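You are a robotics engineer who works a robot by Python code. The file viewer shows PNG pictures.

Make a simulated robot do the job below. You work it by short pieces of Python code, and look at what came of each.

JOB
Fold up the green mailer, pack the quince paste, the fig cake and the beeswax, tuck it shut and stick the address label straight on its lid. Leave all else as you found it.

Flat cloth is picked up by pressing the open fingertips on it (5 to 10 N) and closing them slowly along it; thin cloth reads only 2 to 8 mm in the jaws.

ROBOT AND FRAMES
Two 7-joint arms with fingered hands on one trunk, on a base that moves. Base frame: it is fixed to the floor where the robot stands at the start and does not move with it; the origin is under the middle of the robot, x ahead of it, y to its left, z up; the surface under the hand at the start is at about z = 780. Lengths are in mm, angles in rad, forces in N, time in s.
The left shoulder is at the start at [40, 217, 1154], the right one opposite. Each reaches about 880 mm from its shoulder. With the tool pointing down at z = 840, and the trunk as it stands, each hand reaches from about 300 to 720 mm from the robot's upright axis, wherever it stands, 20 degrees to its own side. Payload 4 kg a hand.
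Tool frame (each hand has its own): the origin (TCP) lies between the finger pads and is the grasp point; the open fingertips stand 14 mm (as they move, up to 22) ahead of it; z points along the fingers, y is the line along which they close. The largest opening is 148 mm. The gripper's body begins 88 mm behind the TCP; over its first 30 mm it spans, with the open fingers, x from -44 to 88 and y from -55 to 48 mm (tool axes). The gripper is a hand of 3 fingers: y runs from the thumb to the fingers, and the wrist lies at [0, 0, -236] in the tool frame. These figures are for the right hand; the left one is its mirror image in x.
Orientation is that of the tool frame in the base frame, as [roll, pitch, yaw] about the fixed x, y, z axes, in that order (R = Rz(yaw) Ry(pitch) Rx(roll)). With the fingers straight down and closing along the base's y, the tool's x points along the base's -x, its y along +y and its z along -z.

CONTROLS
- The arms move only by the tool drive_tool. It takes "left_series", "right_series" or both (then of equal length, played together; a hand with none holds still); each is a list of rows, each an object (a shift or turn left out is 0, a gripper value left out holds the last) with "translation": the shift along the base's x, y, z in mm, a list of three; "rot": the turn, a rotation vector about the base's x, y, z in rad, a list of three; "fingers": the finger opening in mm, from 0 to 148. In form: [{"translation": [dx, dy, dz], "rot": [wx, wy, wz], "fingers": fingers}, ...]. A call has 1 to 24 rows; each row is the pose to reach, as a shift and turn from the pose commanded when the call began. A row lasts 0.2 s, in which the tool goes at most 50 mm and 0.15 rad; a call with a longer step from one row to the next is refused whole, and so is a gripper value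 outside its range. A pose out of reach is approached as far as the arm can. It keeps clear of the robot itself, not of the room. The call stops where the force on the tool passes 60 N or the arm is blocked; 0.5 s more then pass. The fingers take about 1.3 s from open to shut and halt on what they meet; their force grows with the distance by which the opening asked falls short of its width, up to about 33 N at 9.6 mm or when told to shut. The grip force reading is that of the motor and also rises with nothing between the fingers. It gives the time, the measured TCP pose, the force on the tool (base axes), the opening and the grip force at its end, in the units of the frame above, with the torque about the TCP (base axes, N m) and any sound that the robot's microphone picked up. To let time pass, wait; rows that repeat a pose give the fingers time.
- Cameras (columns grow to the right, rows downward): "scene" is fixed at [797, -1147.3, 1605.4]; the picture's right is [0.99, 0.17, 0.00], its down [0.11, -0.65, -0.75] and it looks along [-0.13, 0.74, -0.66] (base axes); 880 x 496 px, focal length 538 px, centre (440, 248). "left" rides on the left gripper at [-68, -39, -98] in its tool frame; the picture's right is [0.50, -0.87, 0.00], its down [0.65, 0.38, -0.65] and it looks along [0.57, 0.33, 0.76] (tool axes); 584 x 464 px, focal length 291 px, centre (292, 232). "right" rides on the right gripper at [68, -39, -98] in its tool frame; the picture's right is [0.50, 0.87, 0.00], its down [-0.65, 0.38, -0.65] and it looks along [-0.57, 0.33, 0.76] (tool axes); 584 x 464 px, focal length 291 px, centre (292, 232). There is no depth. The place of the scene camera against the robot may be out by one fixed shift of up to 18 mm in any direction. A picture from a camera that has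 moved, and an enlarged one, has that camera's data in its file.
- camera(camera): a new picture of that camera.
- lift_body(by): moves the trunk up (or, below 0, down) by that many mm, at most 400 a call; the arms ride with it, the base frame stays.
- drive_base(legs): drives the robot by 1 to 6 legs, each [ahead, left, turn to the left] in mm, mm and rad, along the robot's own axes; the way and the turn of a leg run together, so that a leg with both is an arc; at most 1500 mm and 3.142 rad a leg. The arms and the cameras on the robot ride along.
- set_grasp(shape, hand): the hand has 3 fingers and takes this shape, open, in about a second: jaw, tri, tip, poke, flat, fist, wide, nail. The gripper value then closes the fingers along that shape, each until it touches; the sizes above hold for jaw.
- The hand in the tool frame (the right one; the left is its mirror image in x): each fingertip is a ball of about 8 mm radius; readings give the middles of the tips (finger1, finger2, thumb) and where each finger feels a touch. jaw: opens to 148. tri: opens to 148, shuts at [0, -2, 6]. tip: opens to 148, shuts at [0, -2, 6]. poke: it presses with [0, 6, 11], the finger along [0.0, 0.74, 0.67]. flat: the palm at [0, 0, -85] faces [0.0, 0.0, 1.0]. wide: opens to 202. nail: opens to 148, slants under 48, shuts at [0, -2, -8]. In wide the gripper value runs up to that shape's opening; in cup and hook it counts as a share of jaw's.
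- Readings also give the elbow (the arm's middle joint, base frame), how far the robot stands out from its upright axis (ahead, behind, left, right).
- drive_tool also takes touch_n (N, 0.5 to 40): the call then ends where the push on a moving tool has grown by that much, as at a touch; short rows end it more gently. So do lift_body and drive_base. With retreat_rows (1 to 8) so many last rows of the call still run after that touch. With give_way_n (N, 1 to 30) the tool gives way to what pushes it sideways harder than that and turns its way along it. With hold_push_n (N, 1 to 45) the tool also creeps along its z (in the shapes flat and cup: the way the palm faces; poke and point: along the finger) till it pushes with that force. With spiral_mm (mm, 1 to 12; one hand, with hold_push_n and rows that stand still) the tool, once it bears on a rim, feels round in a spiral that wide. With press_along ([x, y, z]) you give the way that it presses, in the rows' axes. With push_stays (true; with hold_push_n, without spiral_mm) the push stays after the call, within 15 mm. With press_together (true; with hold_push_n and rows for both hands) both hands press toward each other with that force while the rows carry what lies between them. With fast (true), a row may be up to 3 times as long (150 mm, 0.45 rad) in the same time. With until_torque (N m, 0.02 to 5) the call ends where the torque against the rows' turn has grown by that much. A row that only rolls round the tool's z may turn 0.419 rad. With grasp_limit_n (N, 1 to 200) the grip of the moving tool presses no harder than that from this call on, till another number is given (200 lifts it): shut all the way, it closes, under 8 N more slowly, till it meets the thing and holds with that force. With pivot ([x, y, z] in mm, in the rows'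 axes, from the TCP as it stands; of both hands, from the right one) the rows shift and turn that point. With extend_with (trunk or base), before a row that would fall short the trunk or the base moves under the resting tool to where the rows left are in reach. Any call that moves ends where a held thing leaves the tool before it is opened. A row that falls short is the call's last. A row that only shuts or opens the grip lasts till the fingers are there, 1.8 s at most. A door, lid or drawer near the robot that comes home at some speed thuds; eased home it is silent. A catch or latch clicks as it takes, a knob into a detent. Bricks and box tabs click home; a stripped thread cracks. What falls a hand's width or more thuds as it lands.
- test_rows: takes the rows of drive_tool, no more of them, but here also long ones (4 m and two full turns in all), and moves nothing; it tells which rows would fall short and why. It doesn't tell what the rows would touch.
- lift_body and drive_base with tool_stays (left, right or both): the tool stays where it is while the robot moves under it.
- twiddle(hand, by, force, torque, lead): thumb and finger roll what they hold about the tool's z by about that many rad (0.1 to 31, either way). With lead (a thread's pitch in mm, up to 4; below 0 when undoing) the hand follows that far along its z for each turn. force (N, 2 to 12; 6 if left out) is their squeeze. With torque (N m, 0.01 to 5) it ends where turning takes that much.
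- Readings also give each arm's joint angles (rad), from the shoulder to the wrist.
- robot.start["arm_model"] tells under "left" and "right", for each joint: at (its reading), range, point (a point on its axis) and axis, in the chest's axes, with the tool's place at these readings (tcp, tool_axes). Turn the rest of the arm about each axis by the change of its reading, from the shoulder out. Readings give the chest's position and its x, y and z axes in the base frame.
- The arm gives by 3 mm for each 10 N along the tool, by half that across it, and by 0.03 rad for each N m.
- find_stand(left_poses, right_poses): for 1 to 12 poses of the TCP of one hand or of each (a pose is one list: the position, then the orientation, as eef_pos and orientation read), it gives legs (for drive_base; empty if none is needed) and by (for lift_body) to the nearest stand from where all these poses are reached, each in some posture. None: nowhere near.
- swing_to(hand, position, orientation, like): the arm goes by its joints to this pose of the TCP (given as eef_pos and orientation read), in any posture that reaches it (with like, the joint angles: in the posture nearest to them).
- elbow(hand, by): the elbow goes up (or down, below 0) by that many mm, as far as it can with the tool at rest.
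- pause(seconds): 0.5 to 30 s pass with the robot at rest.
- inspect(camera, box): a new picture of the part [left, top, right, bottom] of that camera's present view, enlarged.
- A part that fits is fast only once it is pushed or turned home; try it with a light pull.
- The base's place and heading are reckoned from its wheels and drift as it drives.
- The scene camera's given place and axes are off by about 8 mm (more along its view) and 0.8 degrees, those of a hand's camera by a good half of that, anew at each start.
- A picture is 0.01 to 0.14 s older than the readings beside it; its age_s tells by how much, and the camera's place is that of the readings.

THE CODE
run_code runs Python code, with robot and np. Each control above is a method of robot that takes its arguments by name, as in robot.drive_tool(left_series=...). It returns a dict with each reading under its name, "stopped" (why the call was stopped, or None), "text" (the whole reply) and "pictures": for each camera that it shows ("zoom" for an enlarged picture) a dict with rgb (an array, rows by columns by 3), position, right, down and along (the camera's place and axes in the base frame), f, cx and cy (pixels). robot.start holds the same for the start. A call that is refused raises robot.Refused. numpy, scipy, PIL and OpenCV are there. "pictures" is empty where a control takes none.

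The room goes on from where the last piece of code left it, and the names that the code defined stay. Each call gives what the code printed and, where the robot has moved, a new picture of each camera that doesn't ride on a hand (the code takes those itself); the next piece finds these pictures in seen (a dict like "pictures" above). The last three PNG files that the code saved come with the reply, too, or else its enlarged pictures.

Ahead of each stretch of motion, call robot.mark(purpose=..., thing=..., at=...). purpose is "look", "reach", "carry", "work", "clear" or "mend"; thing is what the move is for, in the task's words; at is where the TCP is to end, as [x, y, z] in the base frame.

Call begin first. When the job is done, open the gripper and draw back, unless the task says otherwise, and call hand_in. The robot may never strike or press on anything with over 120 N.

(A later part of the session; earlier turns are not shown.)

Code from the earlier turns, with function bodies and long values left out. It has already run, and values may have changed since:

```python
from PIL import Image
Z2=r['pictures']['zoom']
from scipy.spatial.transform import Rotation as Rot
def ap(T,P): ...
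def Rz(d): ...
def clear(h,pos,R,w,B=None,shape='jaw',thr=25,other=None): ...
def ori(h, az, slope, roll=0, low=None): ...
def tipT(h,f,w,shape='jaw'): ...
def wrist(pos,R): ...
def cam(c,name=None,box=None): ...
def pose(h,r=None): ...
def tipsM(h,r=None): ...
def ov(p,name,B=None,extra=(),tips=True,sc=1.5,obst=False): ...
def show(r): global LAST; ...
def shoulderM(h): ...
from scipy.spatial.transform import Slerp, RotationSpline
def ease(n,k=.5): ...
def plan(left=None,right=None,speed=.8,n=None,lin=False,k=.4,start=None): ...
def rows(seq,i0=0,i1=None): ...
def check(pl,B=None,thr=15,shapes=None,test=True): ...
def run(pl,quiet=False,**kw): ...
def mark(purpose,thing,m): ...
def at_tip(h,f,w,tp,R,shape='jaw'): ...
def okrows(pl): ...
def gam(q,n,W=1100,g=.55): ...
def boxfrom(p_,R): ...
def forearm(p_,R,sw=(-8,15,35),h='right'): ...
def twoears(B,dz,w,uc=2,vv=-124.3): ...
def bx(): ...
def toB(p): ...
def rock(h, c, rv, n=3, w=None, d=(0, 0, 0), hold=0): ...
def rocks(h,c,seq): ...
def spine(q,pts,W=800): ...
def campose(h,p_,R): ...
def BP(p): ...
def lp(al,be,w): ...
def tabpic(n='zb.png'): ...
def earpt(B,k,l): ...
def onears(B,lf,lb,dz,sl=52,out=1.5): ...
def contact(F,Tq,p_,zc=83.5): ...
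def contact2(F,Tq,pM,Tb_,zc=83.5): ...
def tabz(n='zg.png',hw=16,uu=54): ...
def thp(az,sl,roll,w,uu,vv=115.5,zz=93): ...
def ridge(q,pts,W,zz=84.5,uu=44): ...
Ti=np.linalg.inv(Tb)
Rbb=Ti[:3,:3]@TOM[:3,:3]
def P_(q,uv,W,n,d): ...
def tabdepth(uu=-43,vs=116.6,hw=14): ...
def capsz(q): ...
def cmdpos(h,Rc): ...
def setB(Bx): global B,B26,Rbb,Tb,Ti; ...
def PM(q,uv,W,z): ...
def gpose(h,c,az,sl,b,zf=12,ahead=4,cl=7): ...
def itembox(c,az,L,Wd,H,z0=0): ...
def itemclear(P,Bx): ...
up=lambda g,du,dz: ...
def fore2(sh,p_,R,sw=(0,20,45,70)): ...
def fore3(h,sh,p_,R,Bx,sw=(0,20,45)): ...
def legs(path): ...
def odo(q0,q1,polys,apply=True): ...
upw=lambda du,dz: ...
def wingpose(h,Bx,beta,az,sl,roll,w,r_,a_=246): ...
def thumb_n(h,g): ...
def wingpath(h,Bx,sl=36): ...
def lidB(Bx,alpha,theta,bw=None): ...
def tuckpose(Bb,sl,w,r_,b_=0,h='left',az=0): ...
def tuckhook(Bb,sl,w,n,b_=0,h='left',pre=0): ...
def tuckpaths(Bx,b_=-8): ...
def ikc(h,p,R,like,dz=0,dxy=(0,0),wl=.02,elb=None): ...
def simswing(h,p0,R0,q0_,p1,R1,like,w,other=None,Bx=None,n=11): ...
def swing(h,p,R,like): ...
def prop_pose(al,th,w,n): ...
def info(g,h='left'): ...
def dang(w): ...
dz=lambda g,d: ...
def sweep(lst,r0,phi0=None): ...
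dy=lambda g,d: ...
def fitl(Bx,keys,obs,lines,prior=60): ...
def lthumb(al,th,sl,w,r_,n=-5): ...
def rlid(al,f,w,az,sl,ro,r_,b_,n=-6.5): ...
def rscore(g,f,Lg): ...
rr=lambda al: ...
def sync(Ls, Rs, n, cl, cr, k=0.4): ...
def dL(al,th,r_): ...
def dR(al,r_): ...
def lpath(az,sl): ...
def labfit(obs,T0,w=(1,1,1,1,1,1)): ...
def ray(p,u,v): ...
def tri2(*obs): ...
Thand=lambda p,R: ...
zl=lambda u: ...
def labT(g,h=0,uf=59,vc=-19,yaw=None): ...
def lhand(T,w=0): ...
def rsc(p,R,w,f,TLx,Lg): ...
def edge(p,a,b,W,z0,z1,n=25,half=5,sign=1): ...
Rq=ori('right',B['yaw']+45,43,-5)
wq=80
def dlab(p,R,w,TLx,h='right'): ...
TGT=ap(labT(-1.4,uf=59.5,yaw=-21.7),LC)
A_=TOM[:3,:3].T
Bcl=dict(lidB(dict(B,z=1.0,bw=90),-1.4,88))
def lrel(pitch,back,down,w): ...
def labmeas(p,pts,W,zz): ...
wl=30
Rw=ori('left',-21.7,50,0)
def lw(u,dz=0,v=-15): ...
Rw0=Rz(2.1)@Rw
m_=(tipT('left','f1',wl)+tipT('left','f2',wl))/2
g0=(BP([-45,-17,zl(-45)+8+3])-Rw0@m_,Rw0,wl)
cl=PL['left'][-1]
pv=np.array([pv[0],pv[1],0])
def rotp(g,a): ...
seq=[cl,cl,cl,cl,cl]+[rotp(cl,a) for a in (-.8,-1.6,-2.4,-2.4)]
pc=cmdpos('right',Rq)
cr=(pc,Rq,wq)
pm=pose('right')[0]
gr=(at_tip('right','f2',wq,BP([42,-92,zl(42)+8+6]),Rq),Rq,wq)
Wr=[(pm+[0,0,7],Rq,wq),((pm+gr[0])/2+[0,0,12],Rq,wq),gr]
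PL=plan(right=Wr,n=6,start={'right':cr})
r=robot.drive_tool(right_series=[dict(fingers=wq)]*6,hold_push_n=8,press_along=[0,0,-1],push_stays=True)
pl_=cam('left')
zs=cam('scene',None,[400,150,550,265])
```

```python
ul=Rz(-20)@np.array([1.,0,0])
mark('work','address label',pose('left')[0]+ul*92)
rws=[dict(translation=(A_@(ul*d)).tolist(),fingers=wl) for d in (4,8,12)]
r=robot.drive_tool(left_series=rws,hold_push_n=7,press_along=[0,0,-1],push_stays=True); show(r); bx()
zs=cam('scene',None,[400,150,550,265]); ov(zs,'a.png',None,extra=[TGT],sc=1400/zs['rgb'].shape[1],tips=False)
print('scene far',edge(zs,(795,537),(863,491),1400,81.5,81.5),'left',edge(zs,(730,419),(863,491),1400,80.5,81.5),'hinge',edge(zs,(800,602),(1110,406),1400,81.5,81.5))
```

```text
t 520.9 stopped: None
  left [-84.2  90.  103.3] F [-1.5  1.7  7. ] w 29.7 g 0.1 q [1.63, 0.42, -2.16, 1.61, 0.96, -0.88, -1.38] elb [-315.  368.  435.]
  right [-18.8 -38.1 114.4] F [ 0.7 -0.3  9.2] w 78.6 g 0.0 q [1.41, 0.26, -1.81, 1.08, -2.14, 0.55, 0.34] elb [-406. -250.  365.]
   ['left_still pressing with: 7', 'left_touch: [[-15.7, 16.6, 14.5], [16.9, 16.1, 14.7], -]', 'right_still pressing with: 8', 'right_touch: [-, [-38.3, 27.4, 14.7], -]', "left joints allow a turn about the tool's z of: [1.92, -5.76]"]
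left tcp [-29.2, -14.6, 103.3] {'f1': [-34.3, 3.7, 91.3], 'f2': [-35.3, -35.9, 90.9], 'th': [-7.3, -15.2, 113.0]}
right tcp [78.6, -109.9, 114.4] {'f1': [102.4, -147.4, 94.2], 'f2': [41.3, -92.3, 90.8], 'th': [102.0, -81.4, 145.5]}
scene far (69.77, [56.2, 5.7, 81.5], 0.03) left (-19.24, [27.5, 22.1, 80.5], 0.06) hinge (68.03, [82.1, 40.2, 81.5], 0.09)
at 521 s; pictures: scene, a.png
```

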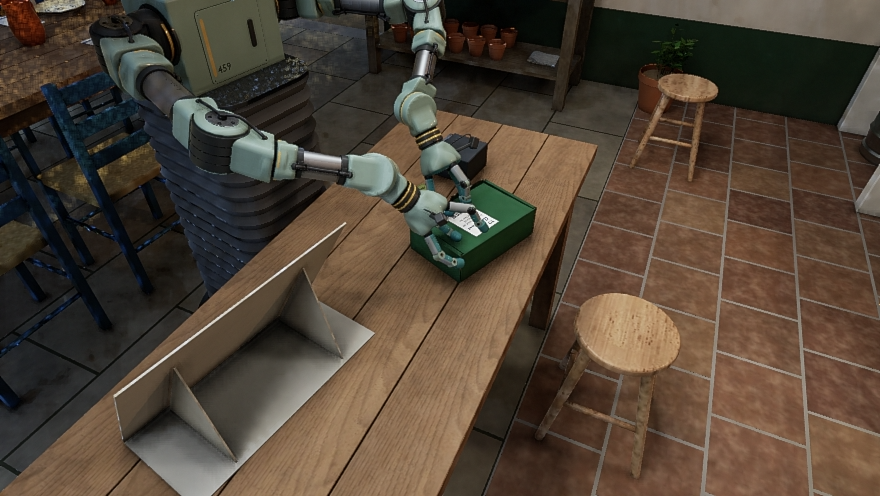

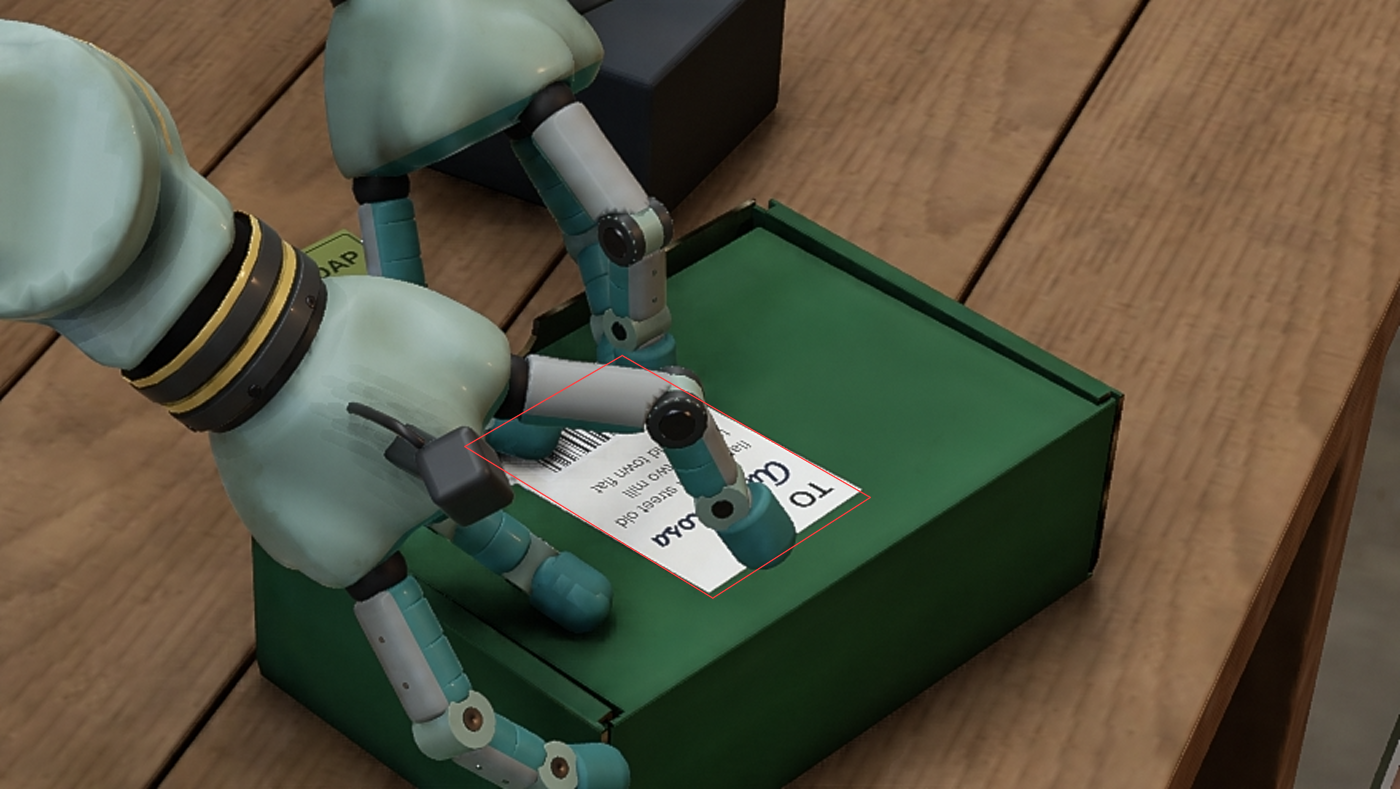

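```python
mark('work','address label',pose('left')[0]+ul*82)
rws=[dict(translation=(A_@(ul*82*s+[0,0,2*s])).tolist(),fingers=wl) for s in ease(9,.4)]
r=robot.drive_tool(left_series=rws,hold_push_n=7,press_along=[0,0,-1]); show(r); bx()
pl_=cam('left'); gam(pl_,'b.png',1168,.8)
zs=cam('scene',None,[400,150,550,265]); ov(zs,'a.png',None,extra=[TGT],sc=1400/zs['rgb'].shape[1],tips=False)
```

```text
t 523.3 stopped: None
  left [ -6.2  61.2 104.1] F [-2.3  1.3  6.5] w 28.8 g 0.1 q [1.61, 0.24, -2.2, 1.17, 1.26, -0.64, -1.78] elb [-307.  306.  423.]
  right [-17.8 -37.4 115.7] F [ 2.9 -0.   8.2] w 79.8 g 0.0 q [1.41, 0.26, -1.8, 1.08, -2.15, 0.55, 0.35] elb [-403. -248.  363.]
   ['left_touch: [[-15.4, 14.6, 14.4], [15.8, 14.8, 15.0], -]', 'right_still pressing with: 8', 'right_touch: [-, [-40.2, 28.5, 14.3], -]', "left joints allow a turn about the tool's z of: [1.222, -5.934]"]
left tcp [53.9, -12.9, 104.1] {'f1': [48.8, 7.1, 92.0], 'f2': [47.3, -31.7, 91.6], 'th': [75.7, -13.6, 113.9]}
right tcp [79.2, -108.9, 115.7] {'f1': [102.9, -146.4, 95.5], 'f2': [41.4, -91.5, 91.0], 'th': [102.7, -80.5, 146.8]}
at 523 s; pictures: scene, b.png, a.png
```

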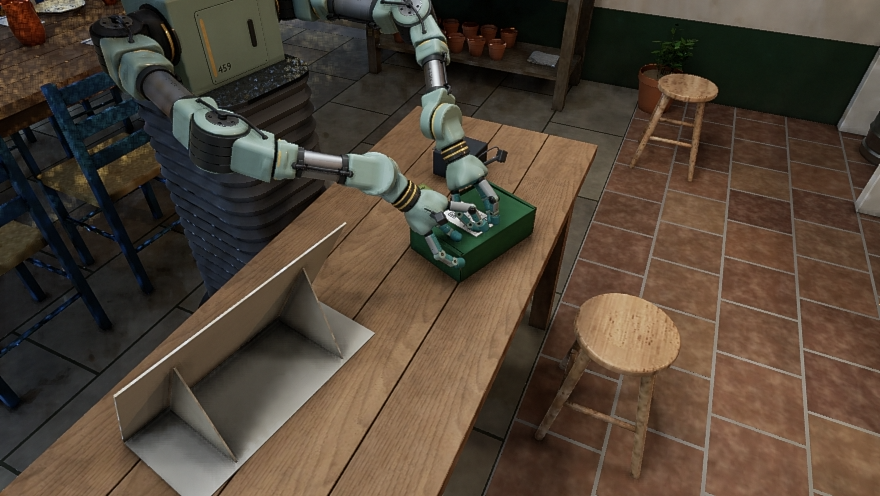

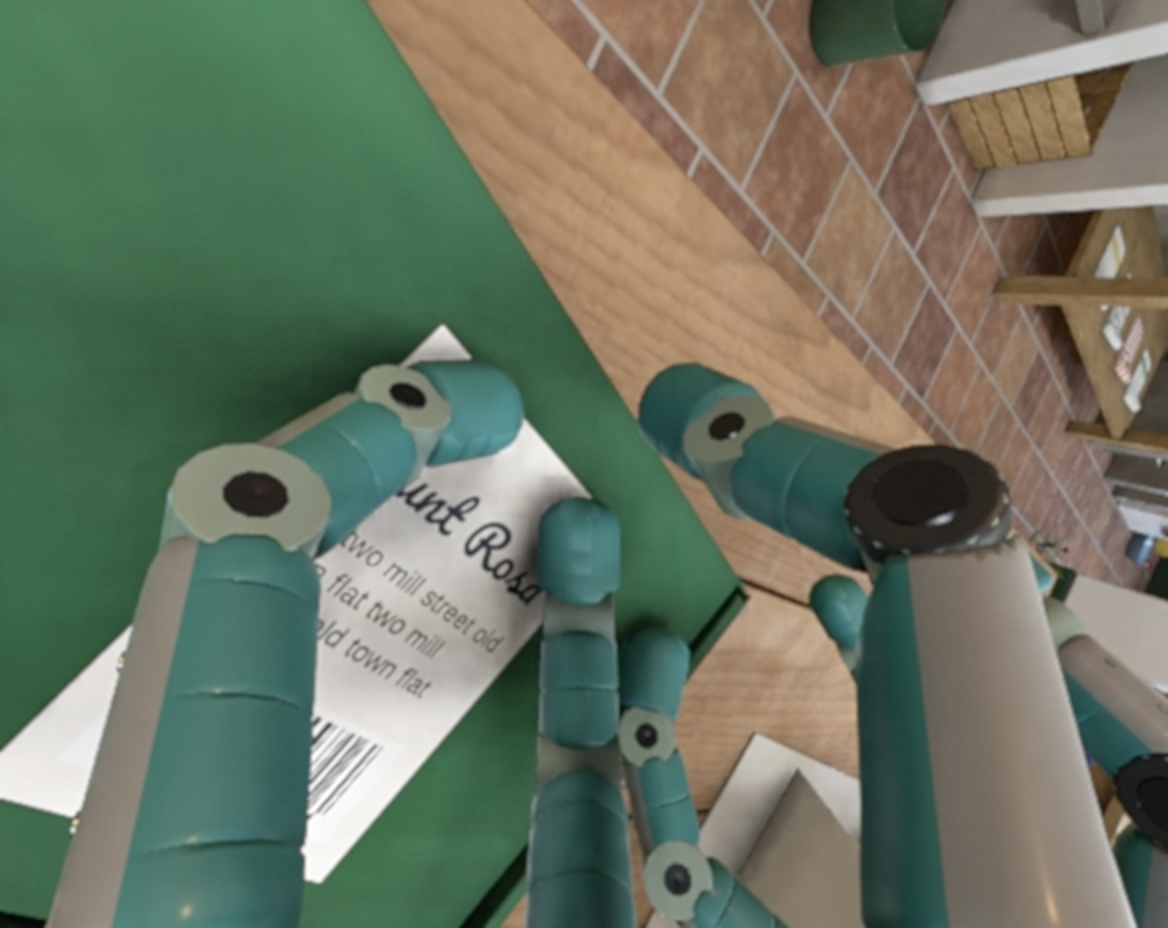

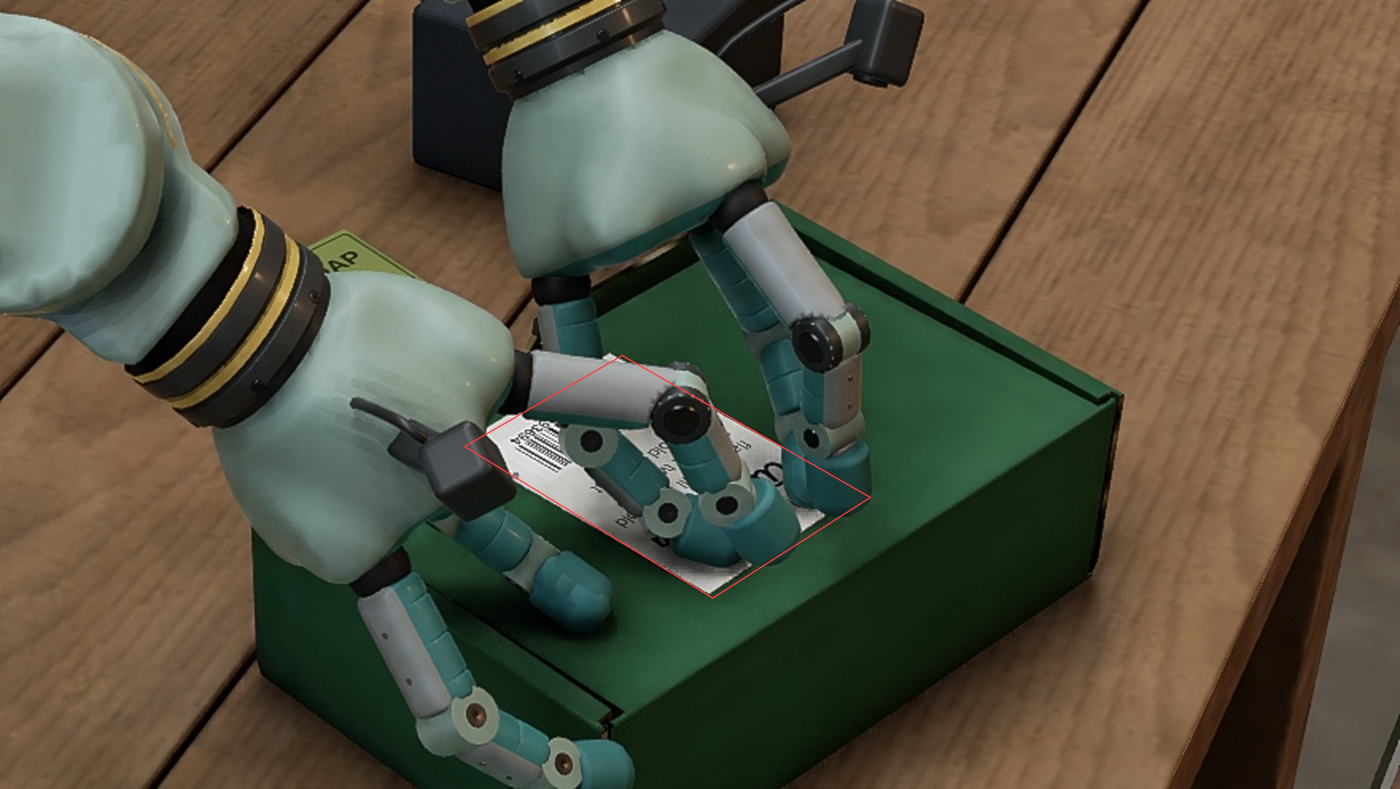

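```python
Rl=rotp(cl,-2.4)[1]
cl=(cmdpos('left',Rl),Rl,wl); cr=(cmdpos('right',Rq),Rq,wq)
pl0=pose('left')[0]; pr0=pose('right')[0]
Wl=[(pl0+[0,0,14],Rl,wl),(pl0+[-12,14,55],Rl,50),(np.array([-185,185,215.]),Rl,100)]
Wr=[(pr0+[0,0,14],Rq,wq),(pr0+[-15,-5,55],Rq,85),(np.array([-205,-55,215.]),Rq,100)]
PL=plan(left=Wl,right=Wr,n=13,start={'left':cl,'right':cr})
check(PL,Bcl,thr=30); print([forearm(*a[:2]) for a in PL['right']])
if okrows(PL)[0]:
    mark('clear','green mailer',Wl[-1][0])
    r=run(PL); cl=PL['left'][-1]; cr=PL['right'][-1]
    zs=cam('scene',None,[385,130,555,290]); gam(zs,'a.png',1400,.75)
    pl_=cam('left'); gam(pl_,'b.png',1168,.7)
    pr_=cam('right'); gam(pr_,'c.png',1168,.7)
```

```text
rows 13
left reach max 578 [((-4, 0), ('f1tip', 'lid')), ((-4, 0), ('f2tip', 'lid')), ((17, 0), ('thtip', 'lid')), ((18, 0), ('thtip', 'bw')), ((23, 0), ('f1tip', 'bw')), ((23, 0), ('f2tip', 'bw'))]
right reach max 590 [((-4, 0), ('f2tip', 'lid')), ((11, 0), ('f2', 'iR')), ((11, 0), ('f2', 'pR')), ((11, 0), ('f2', 'wR')), ((17, 0), ('f2', 'sR')), ((19, 0), ('f2', 'eBR')), ((19, 1), ('f2tip', 'wR')), ((22, 0), ('f1tip', 'sR')), ((24, 0), ('f1tip', 'bw')), ((25, 0), ('f1tip', 'pR'))]
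every row is in reach
[74, 77, 81, 86, 93, 99, 107, 117, 129, 143, 159, 175, 190, 203]
t 526.5 stopped: None
  left [-186.6  184.5  215.2] F [-0.8 -0.9  0.3] w 99.4 g 0.1 q [1.9, 0.78, -2.16, 2.22, 1.07, -1.16, -1.28] elb [-372.  495.  514.]
  right [-205.7  -56.5  215.2] F [ 0.3 -0.2 -0.9] w 98.7 g 0.1 q [1.58, 0.67, -1.81, 2.1, -2.76, 1.08, 0.83] elb [-475. -377.  436.]
   ["left joints allow a turn about the tool's z of: [1.92, -4.538]", "right joints allow a turn about the tool's z of: [2.793, -4.538]"]
at 527 s; pictures: scene, a.png, b.png, c.png
```

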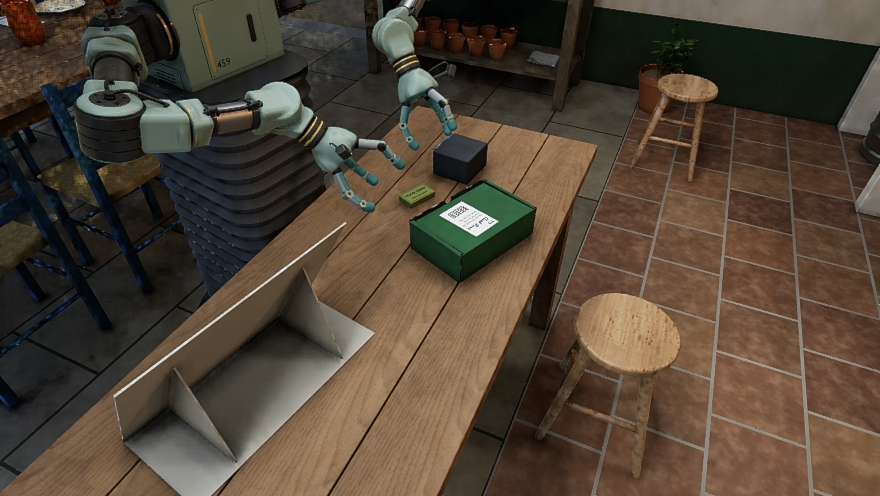

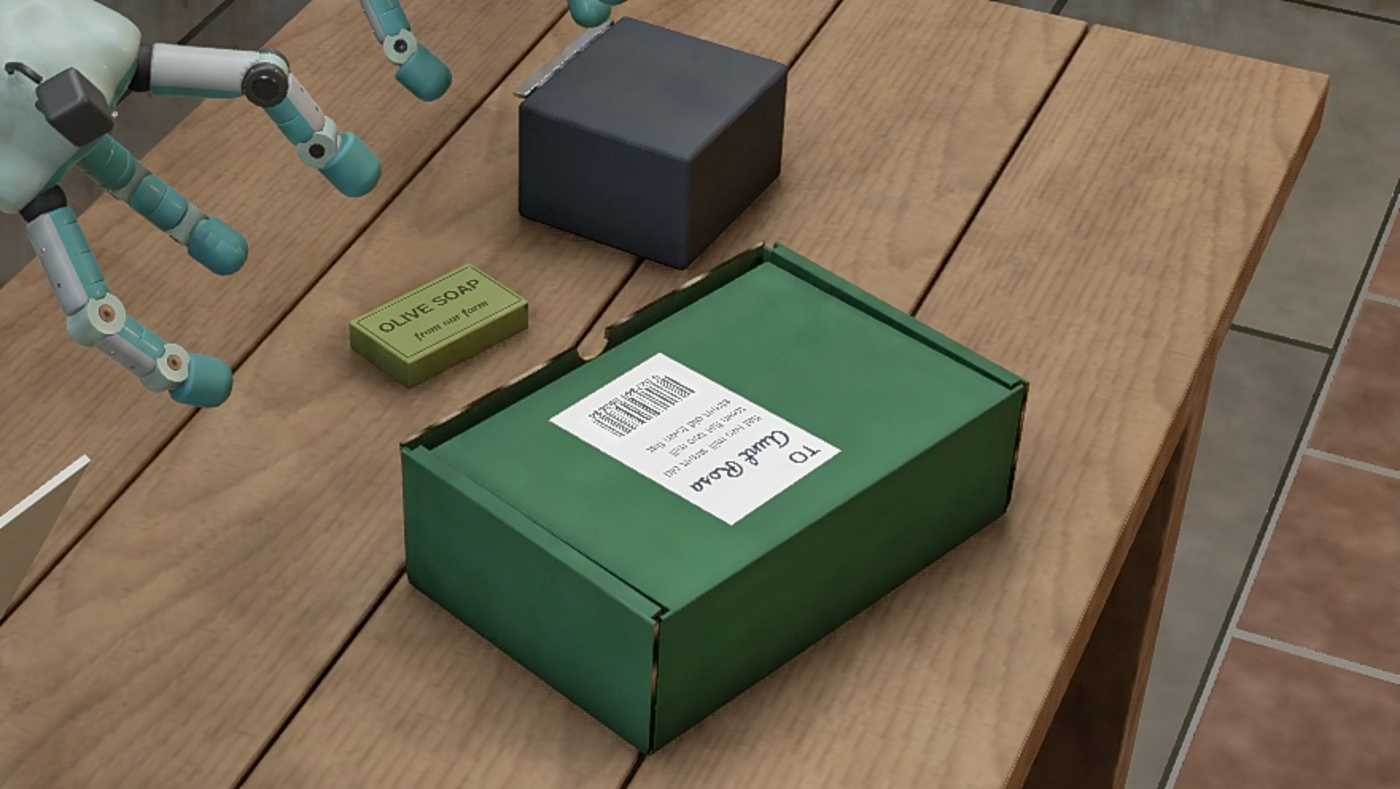

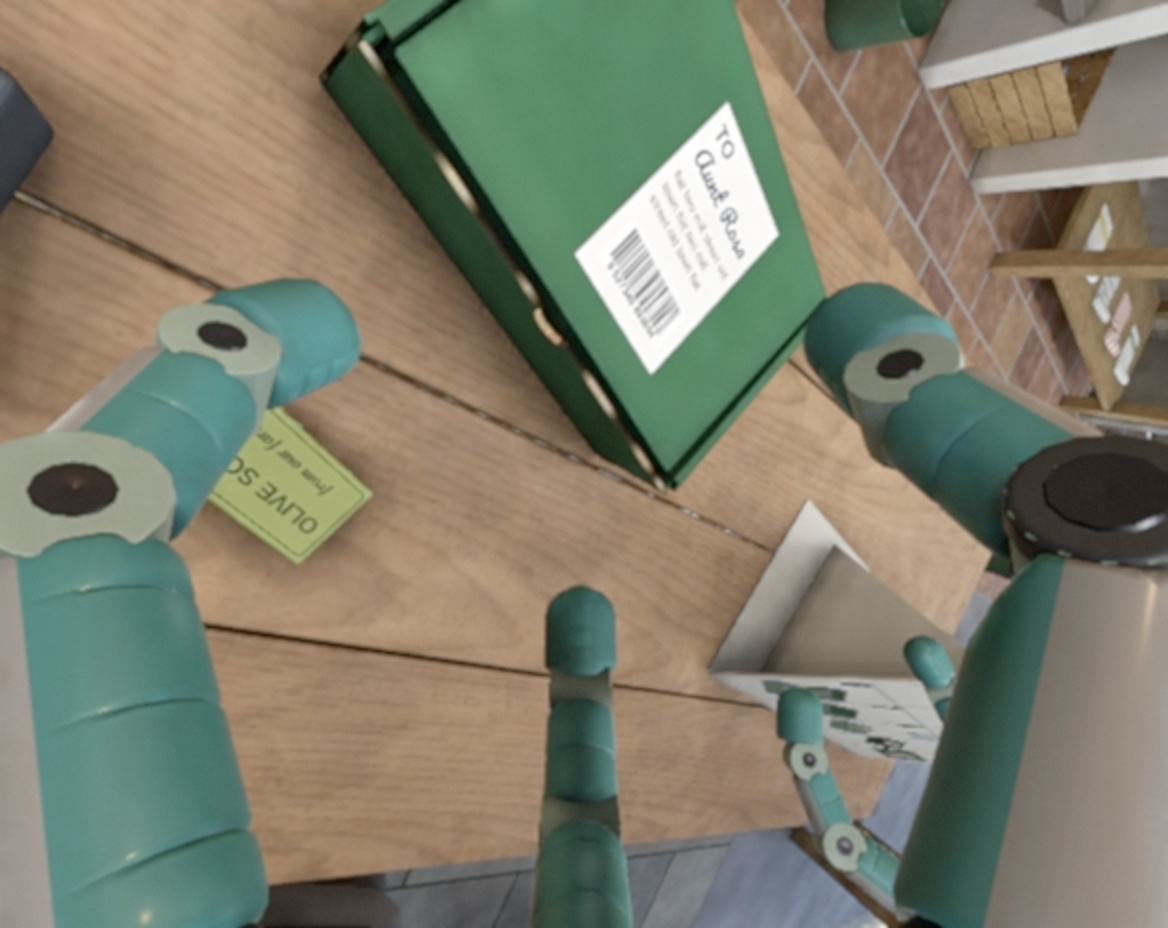

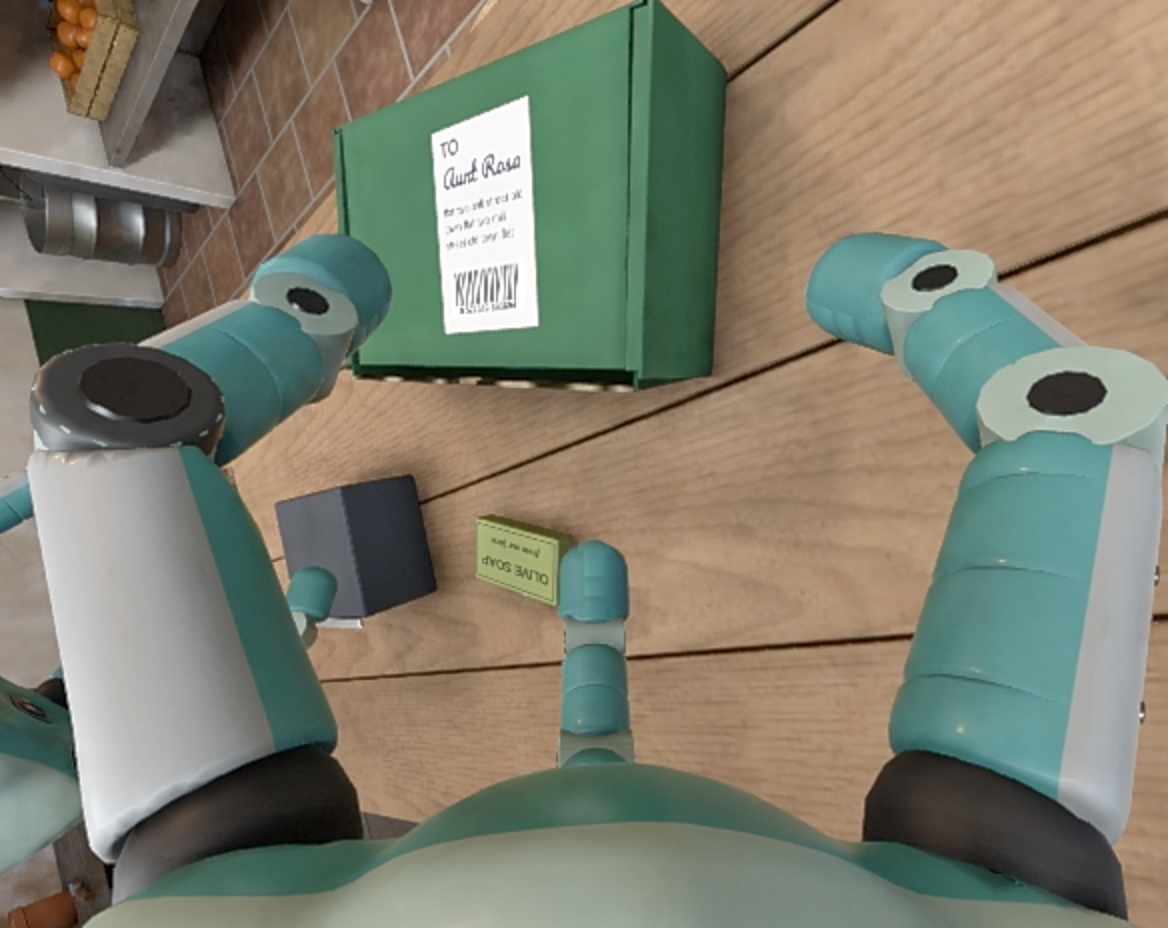

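```python
r=robot.pause(seconds=8); show(r)
z8=cam('scene',None,[385,130,555,290]); gam(z8,'a.png',1400,.75)
for p in (zs,z8):
    print('lid front',edge(p,(440,447),(768,261),1400,77.5,77.5,half=2.5),'hinge',edge(p,(668,612),(1016,389),1400,81.5,81.5),'label far',edge(p,(732,525),(841,451),1400,81.5,81.5,half=3),'label right',edge(p,(549,420),(732,525),1400,78.6,81.5,half=3))
print(labmeas(z8,[(549,420),(659,353),(841,451),(732,525)],1400,[78.6,78.6,81.5,81.5]))
s1=cam('scene'); s0_=robot.start['pictures']['scene']['rgb']
Image.fromarray(np.vstack([s0_,s1['rgb']])).resize((1320,1488),Image.BICUBIC).save('b.png')
print('soap now',[PM(z8,uv,1400,18).round(0).tolist() for uv in [(350,322),(470,263),(528,300),(409,362)]],'then',[PM(Z2,uv,1400,18).round(0).tolist() for uv in [(108,591),(298,498),(391,559),(203,655)]])
print('disp now',PM(z8,(685,269),1400,0).round(0),'then',PM(Z2,(637,510),1400,0).round(0))
```

```text
t 534.5 stopped: None
  left [-186.5  184.2  215.5] F [-0.9  0.4  0.3] w 99.4 g 0.0 q [1.9, 0.78, -2.16, 2.22, 1.07, -1.16, -1.27] elb [-371.  493.  511.]
  right [-205.9  -56.1  214.8] F [-0.1  0.3 -0.3] w 98.7 g 0.0 q [1.58, 0.67, -1.81, 2.1, -2.76, 1.08, 0.84] elb [-475. -377.  436.]
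   ['left_mean force: [-0.06, 0.01, -0.03]', 'right_mean force: [-0.11, -0.05, -0.02]']
lid front (68.08, [-77.4, 2.4, 77.5], 0.46) hinge (68.05, [81.8, -3.5, 81.5], 0.1) label far (69.89, [56.9, -15.6, 81.5], 0.06) label right (-19.99, [1.9, -54.9, 78.6], 0.12)
lid front (68.06, [-77.4, 2.4, 77.5], 0.46) hinge (68.04, [81.8, -3.5, 81.5], 0.09) label far (69.89, [56.9, -15.6, 81.5], 0.06) label right (-19.99, [1.9, -54.9, 78.6], 0.12)
[[-56.4, -56.1, 78.6], [-58.2, 19.7, 78.6], [55.9, 22.7, 81.5], [57.8, -53.0, 81.5]]
soap now [[-288.0, 167.0, 18.0], [-255.0, 244.0, 18.0], [-211.0, 225.0, 18.0], [-244.0, 148.0, 18.0]] then [[-289.0, 167.0, 18.0], [-255.0, 244.0, 18.0], [-211.0, 224.0, 18.0], [-244.0, 148.0, 18.0]]
disp now [-156.  313.    0.] then [-155.  312.    0.]
at 535 s; pictures: scene, a.png, b.png
```

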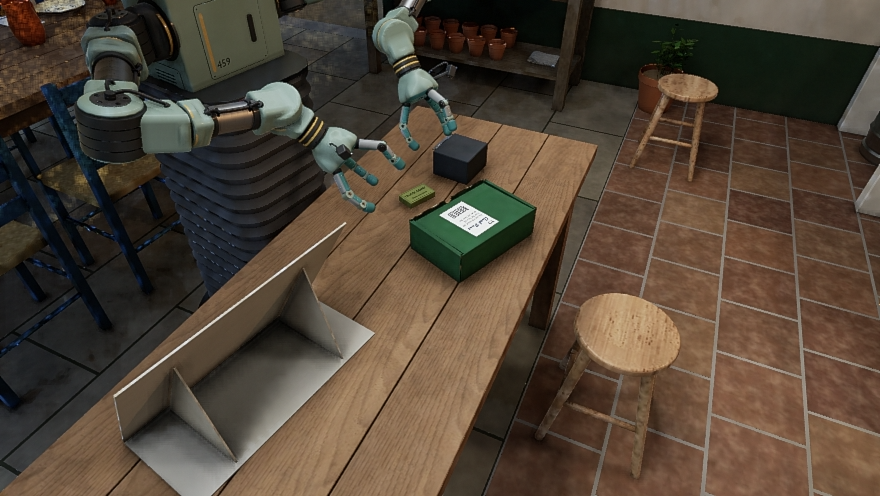

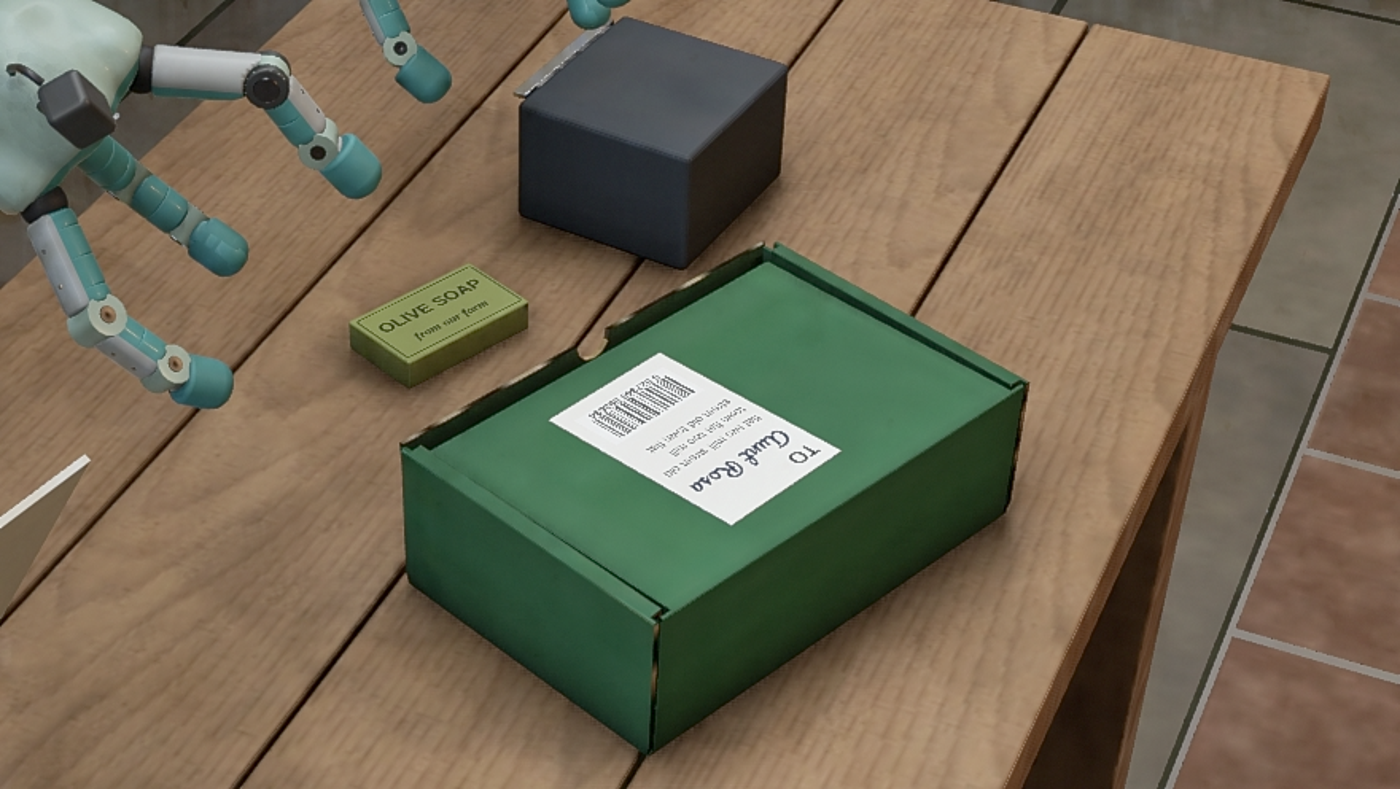

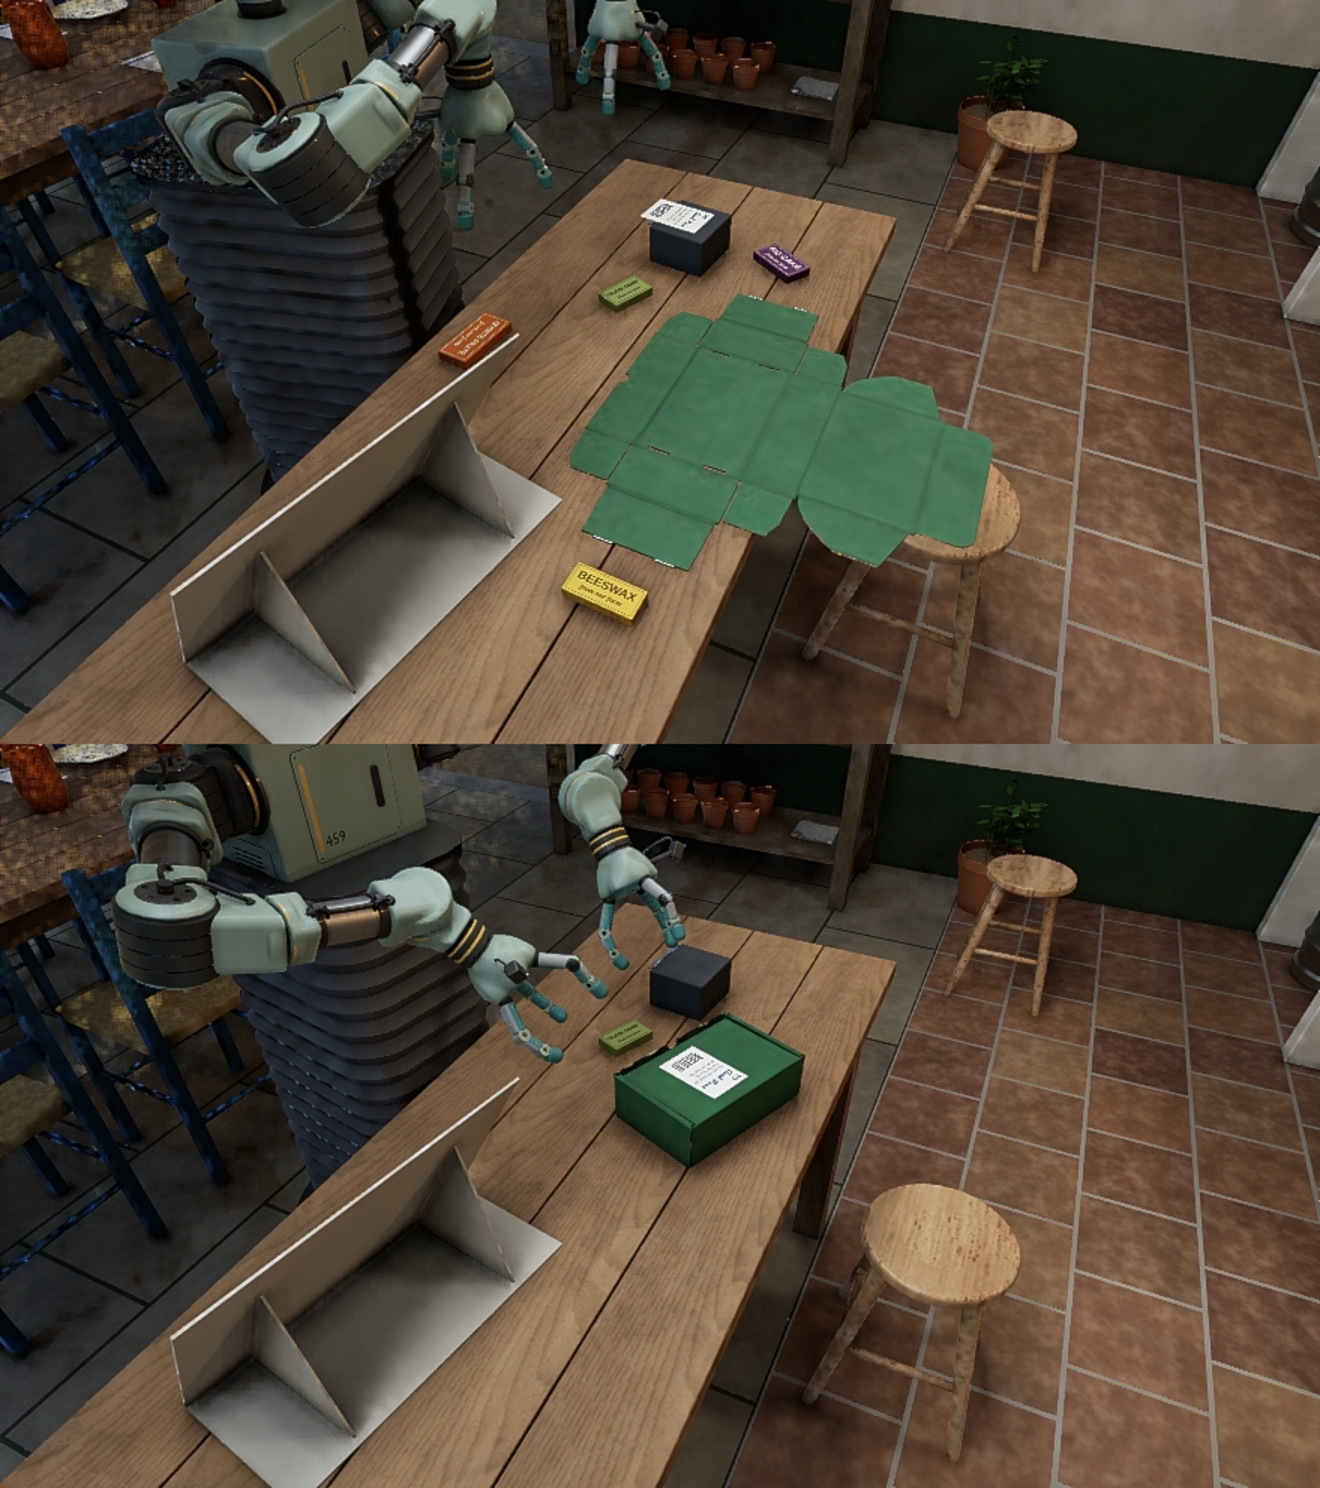

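Request:
hand_in()

```text
Handed in.
```

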